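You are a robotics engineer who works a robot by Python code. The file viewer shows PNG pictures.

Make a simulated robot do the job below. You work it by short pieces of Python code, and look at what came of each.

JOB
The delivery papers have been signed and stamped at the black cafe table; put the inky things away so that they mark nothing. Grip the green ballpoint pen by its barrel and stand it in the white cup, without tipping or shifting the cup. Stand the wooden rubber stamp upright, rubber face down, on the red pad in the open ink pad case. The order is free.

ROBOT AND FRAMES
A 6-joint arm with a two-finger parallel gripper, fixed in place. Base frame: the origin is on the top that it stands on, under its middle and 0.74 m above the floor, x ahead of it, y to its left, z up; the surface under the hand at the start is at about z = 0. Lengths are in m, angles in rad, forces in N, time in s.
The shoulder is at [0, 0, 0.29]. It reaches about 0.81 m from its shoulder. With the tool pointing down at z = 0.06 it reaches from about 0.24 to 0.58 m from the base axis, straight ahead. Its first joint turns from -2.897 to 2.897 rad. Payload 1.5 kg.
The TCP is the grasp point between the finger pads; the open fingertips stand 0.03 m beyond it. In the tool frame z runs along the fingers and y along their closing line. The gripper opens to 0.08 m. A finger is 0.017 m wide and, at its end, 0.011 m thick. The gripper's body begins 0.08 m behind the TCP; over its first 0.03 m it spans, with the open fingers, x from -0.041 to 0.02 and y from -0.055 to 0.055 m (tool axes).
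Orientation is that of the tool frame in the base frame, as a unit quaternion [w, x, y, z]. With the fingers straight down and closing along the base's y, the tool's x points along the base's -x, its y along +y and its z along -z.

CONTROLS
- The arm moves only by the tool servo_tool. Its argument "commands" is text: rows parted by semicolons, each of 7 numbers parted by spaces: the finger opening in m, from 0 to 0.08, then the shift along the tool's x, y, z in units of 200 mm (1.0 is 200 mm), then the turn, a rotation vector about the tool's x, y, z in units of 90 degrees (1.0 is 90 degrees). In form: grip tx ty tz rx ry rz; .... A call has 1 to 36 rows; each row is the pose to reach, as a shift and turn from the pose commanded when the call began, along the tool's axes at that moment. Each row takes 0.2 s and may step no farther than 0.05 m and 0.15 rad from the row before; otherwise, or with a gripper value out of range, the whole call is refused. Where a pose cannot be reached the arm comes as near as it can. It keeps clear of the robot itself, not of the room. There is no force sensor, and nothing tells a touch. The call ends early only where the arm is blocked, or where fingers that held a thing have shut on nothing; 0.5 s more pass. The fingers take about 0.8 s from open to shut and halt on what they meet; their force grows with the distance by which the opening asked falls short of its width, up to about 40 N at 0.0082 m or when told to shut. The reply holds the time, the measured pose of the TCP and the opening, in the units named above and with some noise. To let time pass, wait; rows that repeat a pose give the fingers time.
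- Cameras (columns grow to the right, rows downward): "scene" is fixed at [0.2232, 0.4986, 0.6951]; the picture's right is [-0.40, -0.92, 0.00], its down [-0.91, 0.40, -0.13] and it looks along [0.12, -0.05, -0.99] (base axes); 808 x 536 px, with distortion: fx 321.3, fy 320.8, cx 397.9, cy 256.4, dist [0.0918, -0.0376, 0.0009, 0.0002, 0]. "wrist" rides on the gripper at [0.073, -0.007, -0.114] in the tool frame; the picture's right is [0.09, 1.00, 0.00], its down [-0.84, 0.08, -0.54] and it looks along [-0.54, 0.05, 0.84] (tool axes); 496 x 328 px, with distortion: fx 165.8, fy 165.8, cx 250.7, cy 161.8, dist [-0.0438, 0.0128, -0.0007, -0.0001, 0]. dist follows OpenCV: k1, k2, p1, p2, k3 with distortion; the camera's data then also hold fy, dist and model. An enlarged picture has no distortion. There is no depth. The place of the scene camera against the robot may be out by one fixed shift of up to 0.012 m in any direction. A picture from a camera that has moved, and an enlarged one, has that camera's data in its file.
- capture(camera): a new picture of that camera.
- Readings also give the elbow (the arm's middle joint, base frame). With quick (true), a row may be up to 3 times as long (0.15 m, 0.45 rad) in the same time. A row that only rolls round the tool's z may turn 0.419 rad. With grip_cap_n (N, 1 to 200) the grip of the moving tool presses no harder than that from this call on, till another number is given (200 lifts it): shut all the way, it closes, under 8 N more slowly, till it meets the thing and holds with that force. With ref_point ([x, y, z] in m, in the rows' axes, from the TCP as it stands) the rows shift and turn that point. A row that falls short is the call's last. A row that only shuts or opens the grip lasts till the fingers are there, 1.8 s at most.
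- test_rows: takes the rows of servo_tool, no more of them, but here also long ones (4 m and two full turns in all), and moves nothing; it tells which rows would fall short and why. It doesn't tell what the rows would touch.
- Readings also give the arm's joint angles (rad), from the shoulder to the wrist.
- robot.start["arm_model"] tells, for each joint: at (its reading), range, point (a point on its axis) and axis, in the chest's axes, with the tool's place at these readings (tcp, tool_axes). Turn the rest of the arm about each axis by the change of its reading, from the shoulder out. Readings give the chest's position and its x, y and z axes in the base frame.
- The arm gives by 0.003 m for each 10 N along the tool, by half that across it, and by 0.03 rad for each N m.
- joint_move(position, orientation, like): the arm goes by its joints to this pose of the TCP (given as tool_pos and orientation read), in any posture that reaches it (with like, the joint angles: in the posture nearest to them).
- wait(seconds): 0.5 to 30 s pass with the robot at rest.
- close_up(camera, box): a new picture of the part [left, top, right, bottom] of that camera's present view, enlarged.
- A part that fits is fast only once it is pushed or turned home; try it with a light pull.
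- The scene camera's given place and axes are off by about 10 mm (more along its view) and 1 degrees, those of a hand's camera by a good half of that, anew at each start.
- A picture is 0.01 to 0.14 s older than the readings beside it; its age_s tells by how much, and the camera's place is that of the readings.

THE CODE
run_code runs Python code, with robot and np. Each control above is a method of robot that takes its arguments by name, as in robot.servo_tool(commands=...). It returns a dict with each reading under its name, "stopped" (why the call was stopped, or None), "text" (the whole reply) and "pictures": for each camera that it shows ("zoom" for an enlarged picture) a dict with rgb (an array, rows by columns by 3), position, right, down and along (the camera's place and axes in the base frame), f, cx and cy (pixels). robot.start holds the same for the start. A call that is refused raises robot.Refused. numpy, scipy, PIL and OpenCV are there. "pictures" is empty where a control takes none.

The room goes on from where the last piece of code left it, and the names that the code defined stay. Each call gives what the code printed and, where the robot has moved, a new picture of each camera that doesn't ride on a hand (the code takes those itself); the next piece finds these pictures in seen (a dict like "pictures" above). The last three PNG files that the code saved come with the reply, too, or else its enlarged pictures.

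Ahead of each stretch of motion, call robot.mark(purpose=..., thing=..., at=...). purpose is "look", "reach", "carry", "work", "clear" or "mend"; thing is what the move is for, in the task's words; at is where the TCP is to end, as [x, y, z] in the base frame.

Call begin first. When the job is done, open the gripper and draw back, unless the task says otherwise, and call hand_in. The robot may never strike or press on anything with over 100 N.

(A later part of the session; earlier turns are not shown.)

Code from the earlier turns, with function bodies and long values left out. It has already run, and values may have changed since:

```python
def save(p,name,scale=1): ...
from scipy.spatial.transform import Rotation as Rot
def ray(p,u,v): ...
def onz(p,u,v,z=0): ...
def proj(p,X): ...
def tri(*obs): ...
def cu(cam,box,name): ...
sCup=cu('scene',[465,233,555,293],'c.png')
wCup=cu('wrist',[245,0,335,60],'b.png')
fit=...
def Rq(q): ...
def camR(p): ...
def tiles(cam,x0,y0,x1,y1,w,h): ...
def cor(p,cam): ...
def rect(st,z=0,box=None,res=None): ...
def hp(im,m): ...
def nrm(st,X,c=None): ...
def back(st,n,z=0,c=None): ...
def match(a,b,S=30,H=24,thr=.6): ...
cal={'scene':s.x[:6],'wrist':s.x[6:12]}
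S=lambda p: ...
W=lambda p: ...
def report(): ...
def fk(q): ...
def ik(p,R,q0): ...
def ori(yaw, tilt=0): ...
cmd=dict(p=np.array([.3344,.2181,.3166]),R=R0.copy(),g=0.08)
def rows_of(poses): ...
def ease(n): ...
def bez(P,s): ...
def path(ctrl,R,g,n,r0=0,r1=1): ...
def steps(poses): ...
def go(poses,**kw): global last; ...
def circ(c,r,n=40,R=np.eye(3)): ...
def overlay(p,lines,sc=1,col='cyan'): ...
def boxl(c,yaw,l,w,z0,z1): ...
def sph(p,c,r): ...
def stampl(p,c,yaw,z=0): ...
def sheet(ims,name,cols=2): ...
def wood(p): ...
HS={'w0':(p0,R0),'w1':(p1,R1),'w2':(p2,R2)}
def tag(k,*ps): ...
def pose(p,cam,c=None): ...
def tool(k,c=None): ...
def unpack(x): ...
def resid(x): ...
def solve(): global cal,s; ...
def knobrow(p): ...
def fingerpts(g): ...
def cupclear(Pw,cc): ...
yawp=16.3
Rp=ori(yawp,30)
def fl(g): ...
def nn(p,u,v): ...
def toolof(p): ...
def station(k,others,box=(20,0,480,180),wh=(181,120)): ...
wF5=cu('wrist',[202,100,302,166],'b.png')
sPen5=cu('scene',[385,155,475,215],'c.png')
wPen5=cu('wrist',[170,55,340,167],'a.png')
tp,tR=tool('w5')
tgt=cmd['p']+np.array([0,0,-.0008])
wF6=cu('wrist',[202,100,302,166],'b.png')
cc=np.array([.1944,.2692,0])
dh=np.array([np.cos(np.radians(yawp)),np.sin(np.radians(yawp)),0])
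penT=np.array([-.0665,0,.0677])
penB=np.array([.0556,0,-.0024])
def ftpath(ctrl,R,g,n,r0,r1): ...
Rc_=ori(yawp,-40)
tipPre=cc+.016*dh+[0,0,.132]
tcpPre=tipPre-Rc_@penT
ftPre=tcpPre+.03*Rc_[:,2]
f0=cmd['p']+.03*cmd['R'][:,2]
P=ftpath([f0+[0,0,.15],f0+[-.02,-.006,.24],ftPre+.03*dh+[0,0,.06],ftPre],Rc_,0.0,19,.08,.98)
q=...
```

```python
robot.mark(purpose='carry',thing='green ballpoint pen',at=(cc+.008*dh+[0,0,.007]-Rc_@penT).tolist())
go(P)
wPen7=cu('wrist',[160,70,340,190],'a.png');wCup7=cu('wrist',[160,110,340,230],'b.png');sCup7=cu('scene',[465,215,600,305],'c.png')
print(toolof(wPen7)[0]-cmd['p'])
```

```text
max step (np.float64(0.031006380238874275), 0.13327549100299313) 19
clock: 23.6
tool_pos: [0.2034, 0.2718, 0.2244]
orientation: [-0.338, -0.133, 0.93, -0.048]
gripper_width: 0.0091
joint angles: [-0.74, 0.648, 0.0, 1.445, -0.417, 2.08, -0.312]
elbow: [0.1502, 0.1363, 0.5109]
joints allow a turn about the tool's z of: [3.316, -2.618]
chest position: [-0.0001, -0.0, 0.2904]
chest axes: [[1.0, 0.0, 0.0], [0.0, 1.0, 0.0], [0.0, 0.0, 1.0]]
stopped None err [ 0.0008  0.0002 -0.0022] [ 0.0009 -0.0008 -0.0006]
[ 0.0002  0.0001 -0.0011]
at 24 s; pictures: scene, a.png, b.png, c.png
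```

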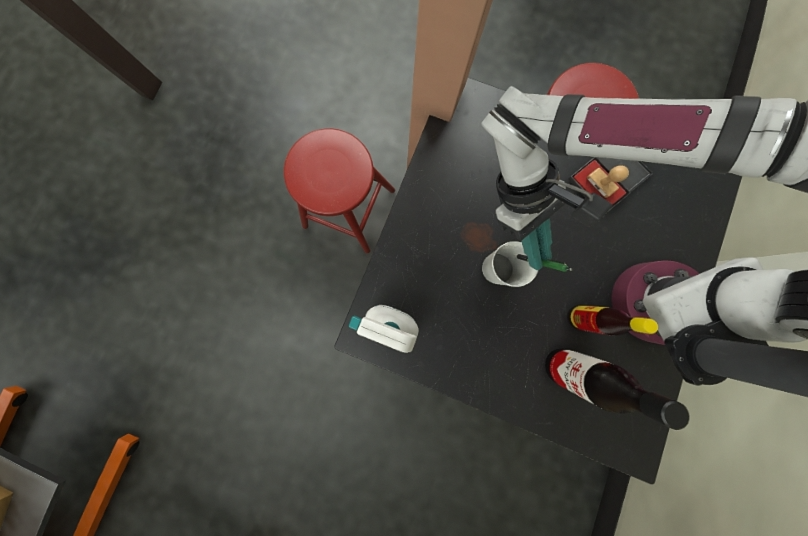

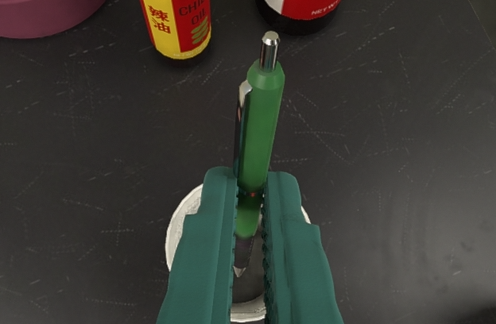

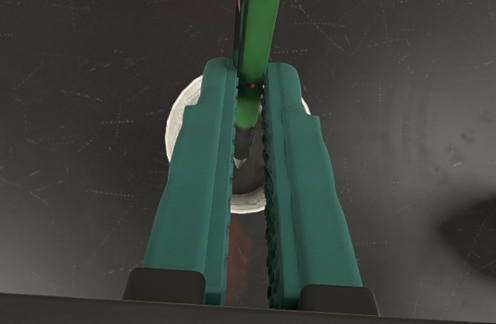

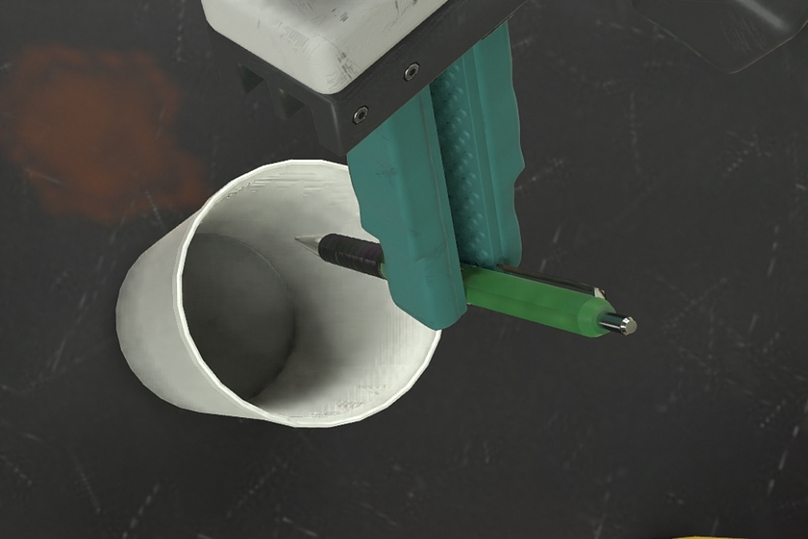

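```python
HS['w7']=toolof(wPen7);cal['w7']=np.zeros(6);tag('w7',wPen7,wCup7)
station('w7',['s'],box=(60,60,440,215),wh=(136,90))
tp,tR=tool('w7')
T=tri((S(sCup7),295,238),(W(wPen7),239,277));B=tri((S(sCup7),631,326),(W(wPen7),270,37))
print(T,tR.T@(T[0]-tp),penT);print(B,tR.T@(B[0]-tp),penB);print(tp-cmd['p'])
def flines(g):
    o=[]
    for sy in(-1,1):
        for sx in(-1,1):
            for out in(0,1):
                o.append([tp+tR@[sx*(.0087+.04*s_),sy*(g/2+out*(.011+.11*s_)),.03-s_] for s_ in(0,.1)])
    return o
L=[circ(cc+[0,0,.109],.0431),circ(cc+[0,0,.003],.0325)]
overlay(S(sCup7),L+flines(.0091),1.5).save('a.png');overlay(W(wCup7),L+flines(.0091),2).save('b.png')
```

```text
s w7 429 matches
scene [-0.0007 -0.0071 -0.0266 -0.0083  0.0004 -0.0083] [0.0007 0.0008 0.0015 0.0005 0.0005 0.0018]
wrist [ 0.0004  0.0047 -0.0005  0.0007 -0.003  -0.003 ] [0.0003 0.0005 0.0007 0.0013 0.0015 0.0017]
misc [ 0.0001  0.0004  0.0007 -0.0008] [0.0007 0.0001 0.0001 0.0008]
w0 [-0.0003 -0.0006  0.0004 -0.0009  0.0012 -0.0013] [0.0004 0.0003 0.0005 0.0013 0.0014 0.0013]
w1 [-0.0003  0.0001 -0.0005  0.0005  0.0003  0.0009] [0.0004 0.0004 0.0004 0.0013 0.0014 0.0013]
w2 [-0.      0.0002 -0.0009 -0.0001 -0.0005 -0.0017] [0.0004 0.0004 0.0004 0.0013 0.0015 0.0013]
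w3 [ 0.0003  0.0001  0.0002  0.0007 -0.0011 -0.0007] [0.0005 0.0005 0.0004 0.0014 0.0015 0.0013]
w4 [-0.0003  0.0003  0.0007 -0.0011 -0.0006  0.0018] [0.0005 0.0005 0.0004 0.0016 0.0017 0.0015]
w5 [-0. -0. -0. -0. -0.  0.] [0.0007 0.0007 0.0007 0.003  0.003  0.003 ]
w7 [ 0.0012 -0.0002 -0.0002 -0.0007  0.0004 -0.0016] [0.0008 0.0004 0.0004 0.0016 0.0014 0.0015]
0.10889081786345095 [-0.1 -0.6 -0.   1.6 -1.7 -0.4 -1.1  1.  -0.6  0.  -0.4 -0.4  0.8 -0.4
  0.3 -2.1 -0.4 -1.4 -1.3 -0.5 -0.4 -0.2 -0.2 -0.3 -0.2 -0.4 -0.  -0.6
 -0.4 -0.7  0.3 -0.3  0.7  0.1 -0.2 -0.1  0.4  0.2  0.1  0.7]
(array([0.212 , 0.2744, 0.1314]), [0.00020297380190712738, 0.0002029738019071271]) [-0.0668  0.0004  0.0666] [-0.0665  0.      0.0677]
(array([0.1643, 0.2595, 0.2623]), [0.00029109649499770674, 0.00029109649499780156]) [ 0.0555 -0.0004 -0.0017] [ 0.0556  0.     -0.0024]
[ 0.0014 -0.0001 -0.0013]
at 24 s; pictures: a.png, b.png
```

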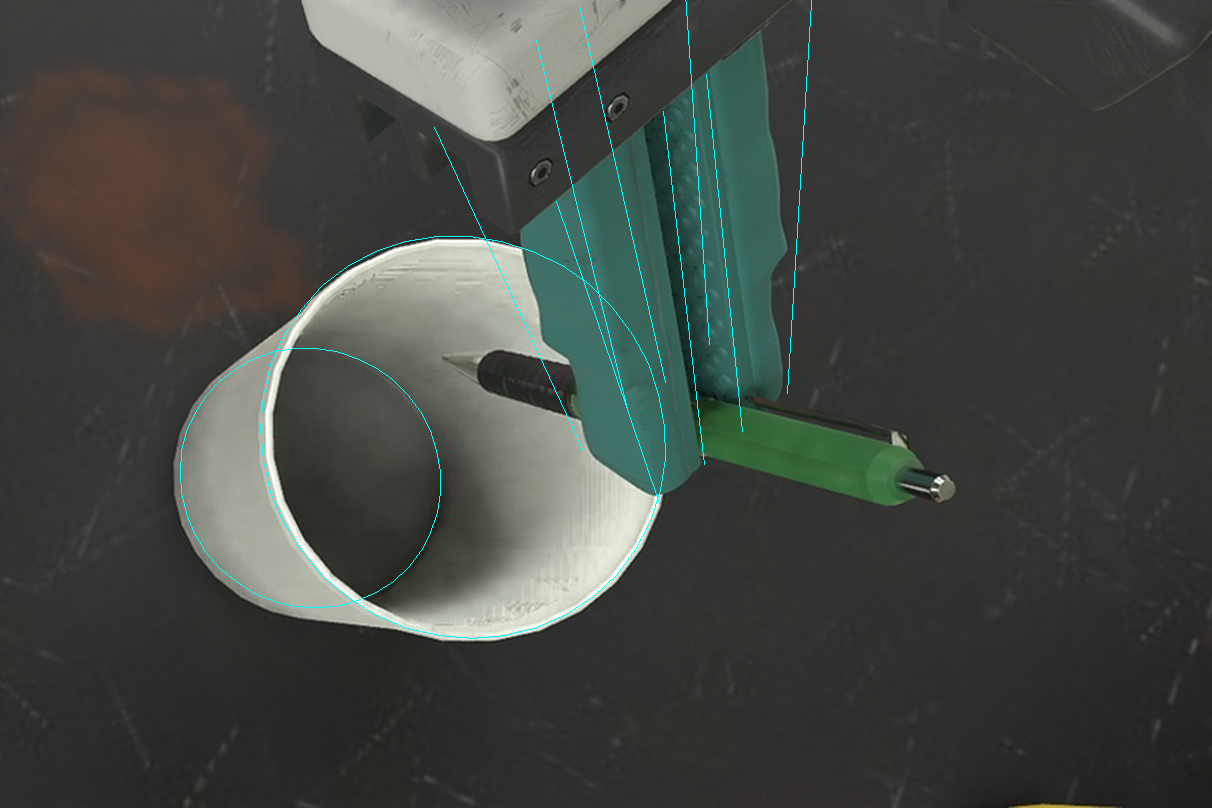

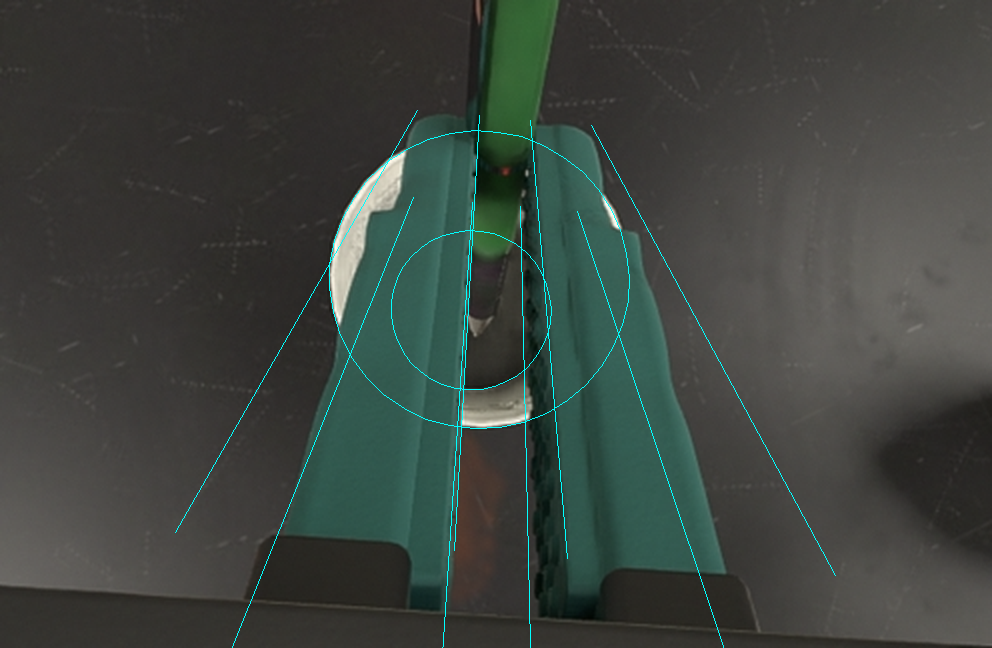

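```python
err=tp-cmd['p'];penT=tR.T@(T[0]-tp);penB=tR.T@(B[0]-tp);cc=np.array([.1941,.2692,0])
tgt=cc+.0075*dh+[0,0,.007]-Rc_@penT-err
P=path([tgt],Rc_,0.0,9)
for p,R,_ in P:
    pen=p+err+np.linspace(penT,penB,60)@R.T
    print(pen[0],round(cupclear(pen,cc)-.0055,4),round(cupclear(p+err+fingerpts(.009)@R.T,cc),4),round(cupclear(p+err+fingerpts(.021)@R.T,cc),4))
assert cupclear(pen,cc)-.0055>.003 and cupclear(tgt+err+fingerpts(.021)@Rc_.T,cc)>.004
robot.mark(purpose='carry',thing='green ballpoint pen',at=tgt.tolist())
go(P)
wPen8=cu('wrist',[160,70,340,190],'a.png');sCup8=cu('scene',[465,233,555,293],'b.png')
tp,tR=toolof(wPen8);print(tp-cmd['p'],tp+tR@penT)
sheet([overlay(wPen7,[],1.6),overlay(wPen8,[],1.6)],'a.png')
```

```text
[0.2115 0.2742 0.1271] 0.0235 0.0864 0.0848
[0.2105 0.2739 0.1157] 0.0193 0.0754 0.0737
[0.2091 0.2735 0.0992] 0.0191 0.0599 0.0578
[0.2075 0.273  0.0795] 0.0194 0.0425 0.0396
[0.2057 0.2725 0.0589] 0.0197 0.0272 0.0228
[0.204  0.2721 0.0393] 0.0177 0.0139 0.0107
[0.2026 0.2717 0.0227] 0.0105 0.0103 0.0067
[0.2017 0.2714 0.0113] 0.0054 0.0086 0.0051
[0.2013 0.2713 0.007 ] 0.0036 0.008 0.0045
max step (np.float64(0.02072972834327942), 1.4126583311744222e-17) 9
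clock: 25.7
tool_pos: [0.1939, 0.269, 0.1023]
orientation: [-0.338, -0.133, 0.93, -0.048]
gripper_width: 0.0091
joint angles: [-0.75, 0.855, 0.0, 1.564, -0.195, 1.644, -0.187]
elbow: [0.1806, 0.1667, 0.4639]
joints allow a turn about the tool's z of: [3.142, -2.793]
chest position: [-0.0001, -0.0, 0.2904]
chest axes: [[1.0, 0.0, 0.0], [0.0, 1.0, 0.0], [0.0, 0.0, 1.0]]
stopped None err [0.0018 0.0004 0.0001] [ 0.0009 -0.0008 -0.0006]
[ 0.0009 -0.0004 -0.0013] [0.2011 0.2708 0.007 ]
at 26 s; pictures: scene, b.png, a.png
```

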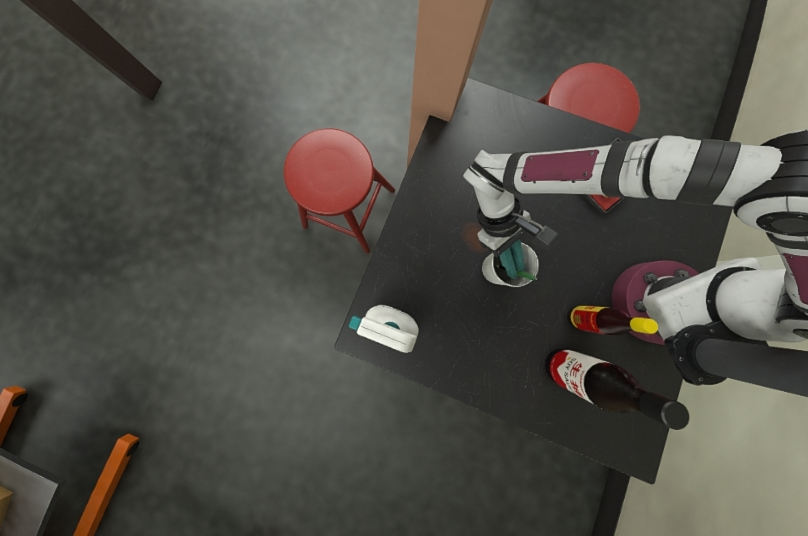

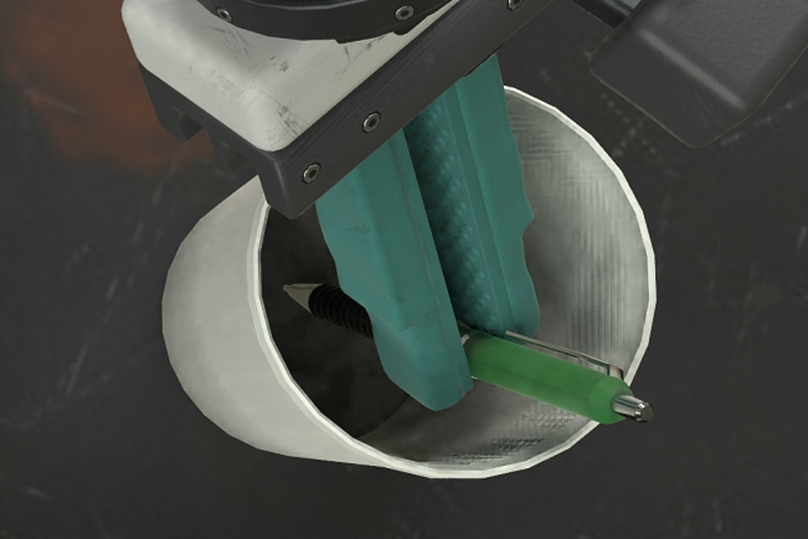

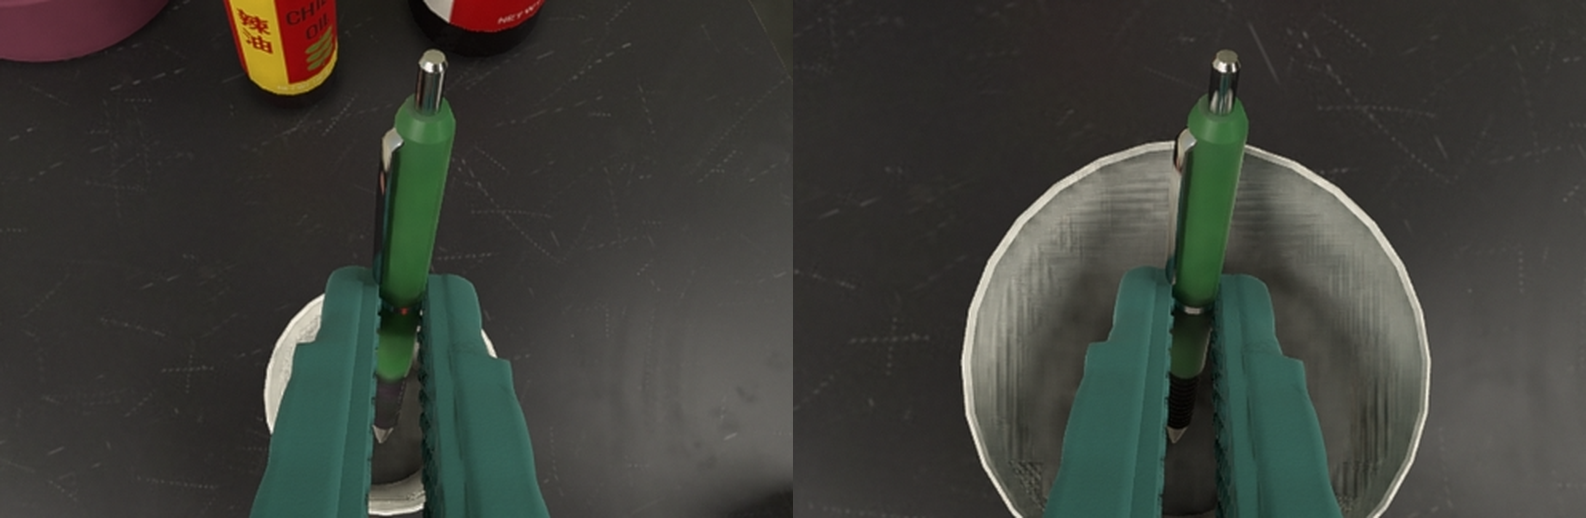

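```python
tgt=cmd['p']+[0,0,-.001]
robot.mark(purpose='clear',thing='green ballpoint pen',at=tgt.tolist())
go([(tgt,Rc_,0.0),(tgt,Rc_,0.02)])
wPen9=cu('wrist',[160,70,340,190],'a.png');sCup9=cu('scene',[465,233,555,293],'b.png')
```

```text
max step (np.float64(0.0010000000000000009), 3.6078086200239016e-17) 2
clock: 26.4
tool_pos: [0.1938, 0.2681, 0.1002]
orientation: [-0.338, -0.133, 0.93, -0.048]
gripper_width: 0.0202
joint angles: [-0.749, 0.855, 0.0, 1.569, -0.194, 1.637, -0.185]
elbow: [0.1781, 0.1678, 0.4629]
joints allow a turn about the tool's z of: [3.142, -2.793]
chest position: [-0.0001, -0.0, 0.2904]
chest axes: [[1.0, 0.0, 0.0], [0.0, 1.0, 0.0], [0.0, 0.0, 1.0]]
stopped None err [ 0.0017 -0.0005 -0.001 ] [ 0.0009 -0.0008 -0.0006]
at 26 s; pictures: scene, a.png, b.png
```

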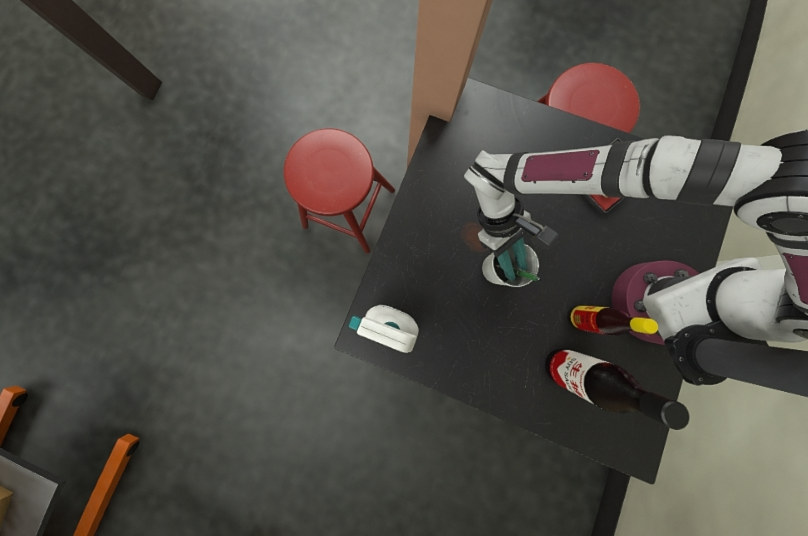

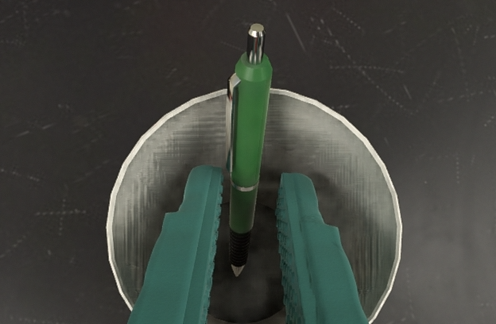

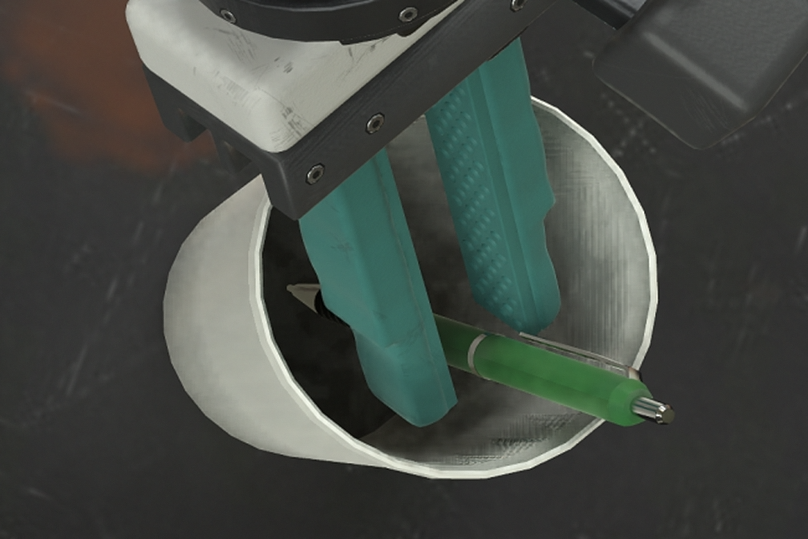

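```python
c=cmd['p'].copy();end=c+.09*dh+[0,0,.16]
P=path([c+.02*dh+[0,0,.07],end],Rc_,.02,9)
P=[(p,R,(.08 if p[2]-c[2]>.11 else .02)) for p,R,g in P]
cl=[round(cupclear(p+err+fingerpts(g)@R.T,cc),4) for p,R,g in P];print(cl);assert min(cl)>.004
robot.mark(purpose='clear',thing='green ballpoint pen',at=end.tolist())
go(P)
a1=cu('scene',[465,233,555,293],'a.png')
robot.wait(seconds=1.5)
a2=cu('scene',[465,233,555,293],'a.png');b2=cu('scene',[560,148,660,215],'b.png')
sheet([overlay(sCup,[]),overlay(a1,[]),overlay(a2,[]),overlay(b2,[])],'a.png')
wE=robot.capture(camera='wrist')['pictures']['wrist'];save(wE,'b.png',2)
```

```text
[np.float64(0.0066), np.float64(0.0117), np.float64(0.0205), np.float64(0.0352), np.float64(0.0585), np.float64(0.0852), np.float64(0.1076), np.float64(0.1232), np.float64(0.1291)]
max step (np.float64(0.03064212020118623), 0) 9
clock: 28.7
tool_pos: [0.2776, 0.2954, 0.2613]
orientation: [-0.34, -0.133, 0.929, -0.049]
gripper_width: 0.0802
joint angles: [-0.679, 0.911, 0.0, 0.831, -0.96, 2.805, -0.803]
elbow: [0.1981, 0.1608, 0.4497]
joints allow a turn about the tool's z of: [3.84, -2.094]
chest position: [-0.0001, -0.0, 0.2904]
chest axes: [[1.0, 0.0, 0.0], [0.0, 1.0, 0.0], [0.0, 0.0, 1.0]]
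stopped None err [-0.0008  0.0015  0.0001] [-0.0016  0.0033  0.0001]
at 30 s; pictures: scene, a.png, b.png
```

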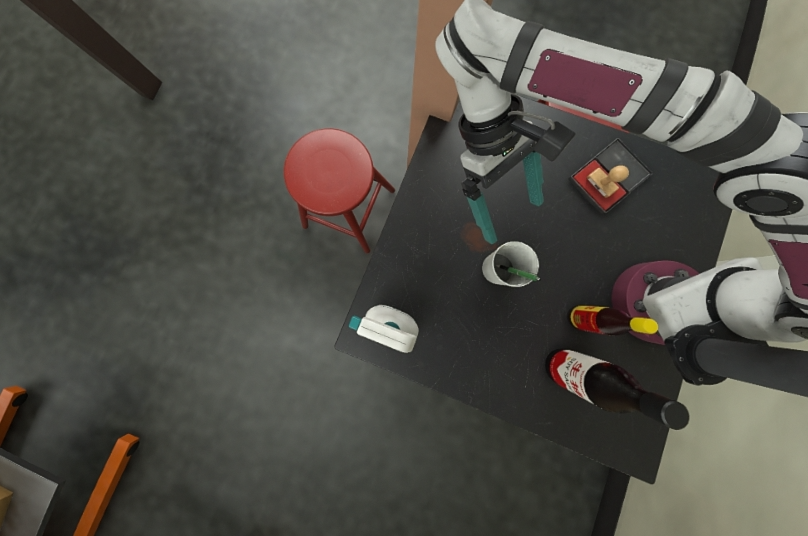

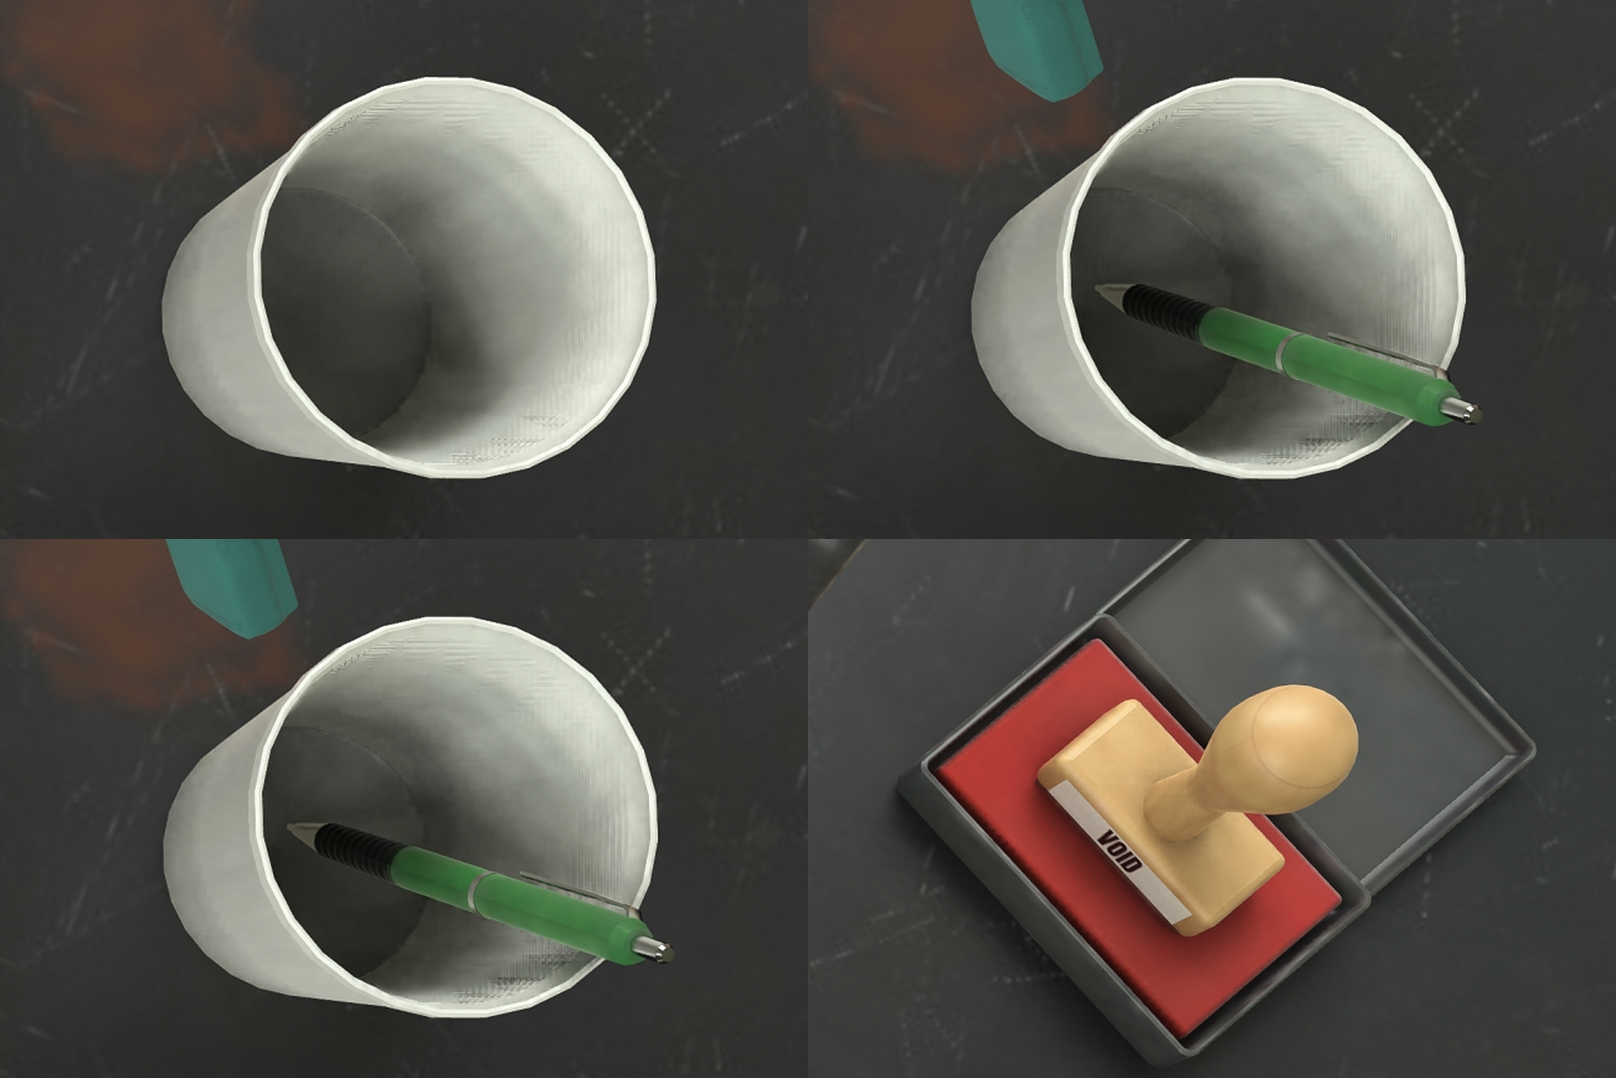

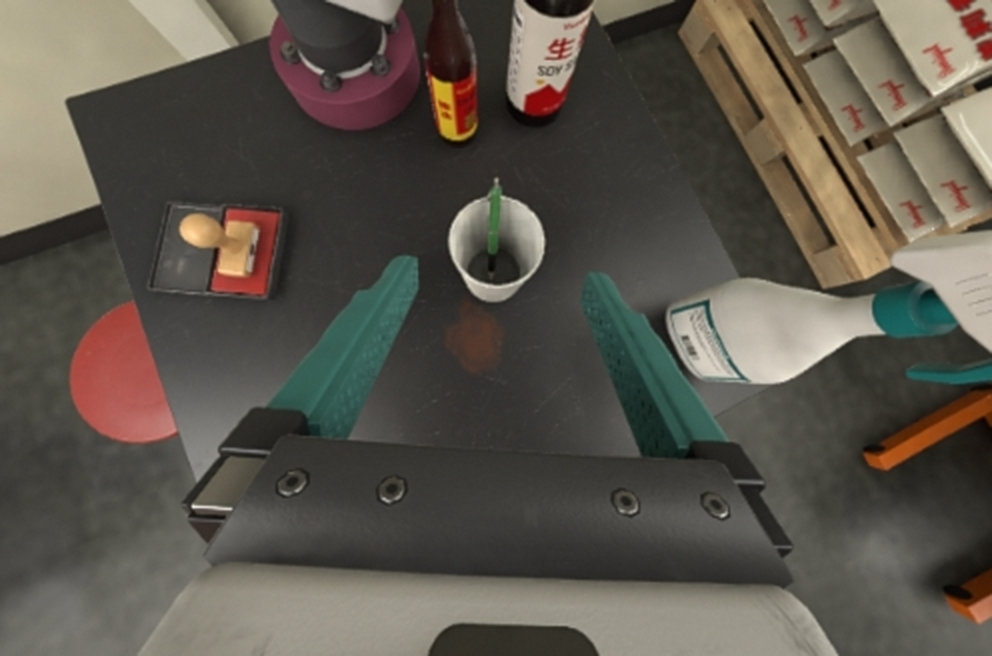

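Request:
hand_in()

```text
Handed in.
```

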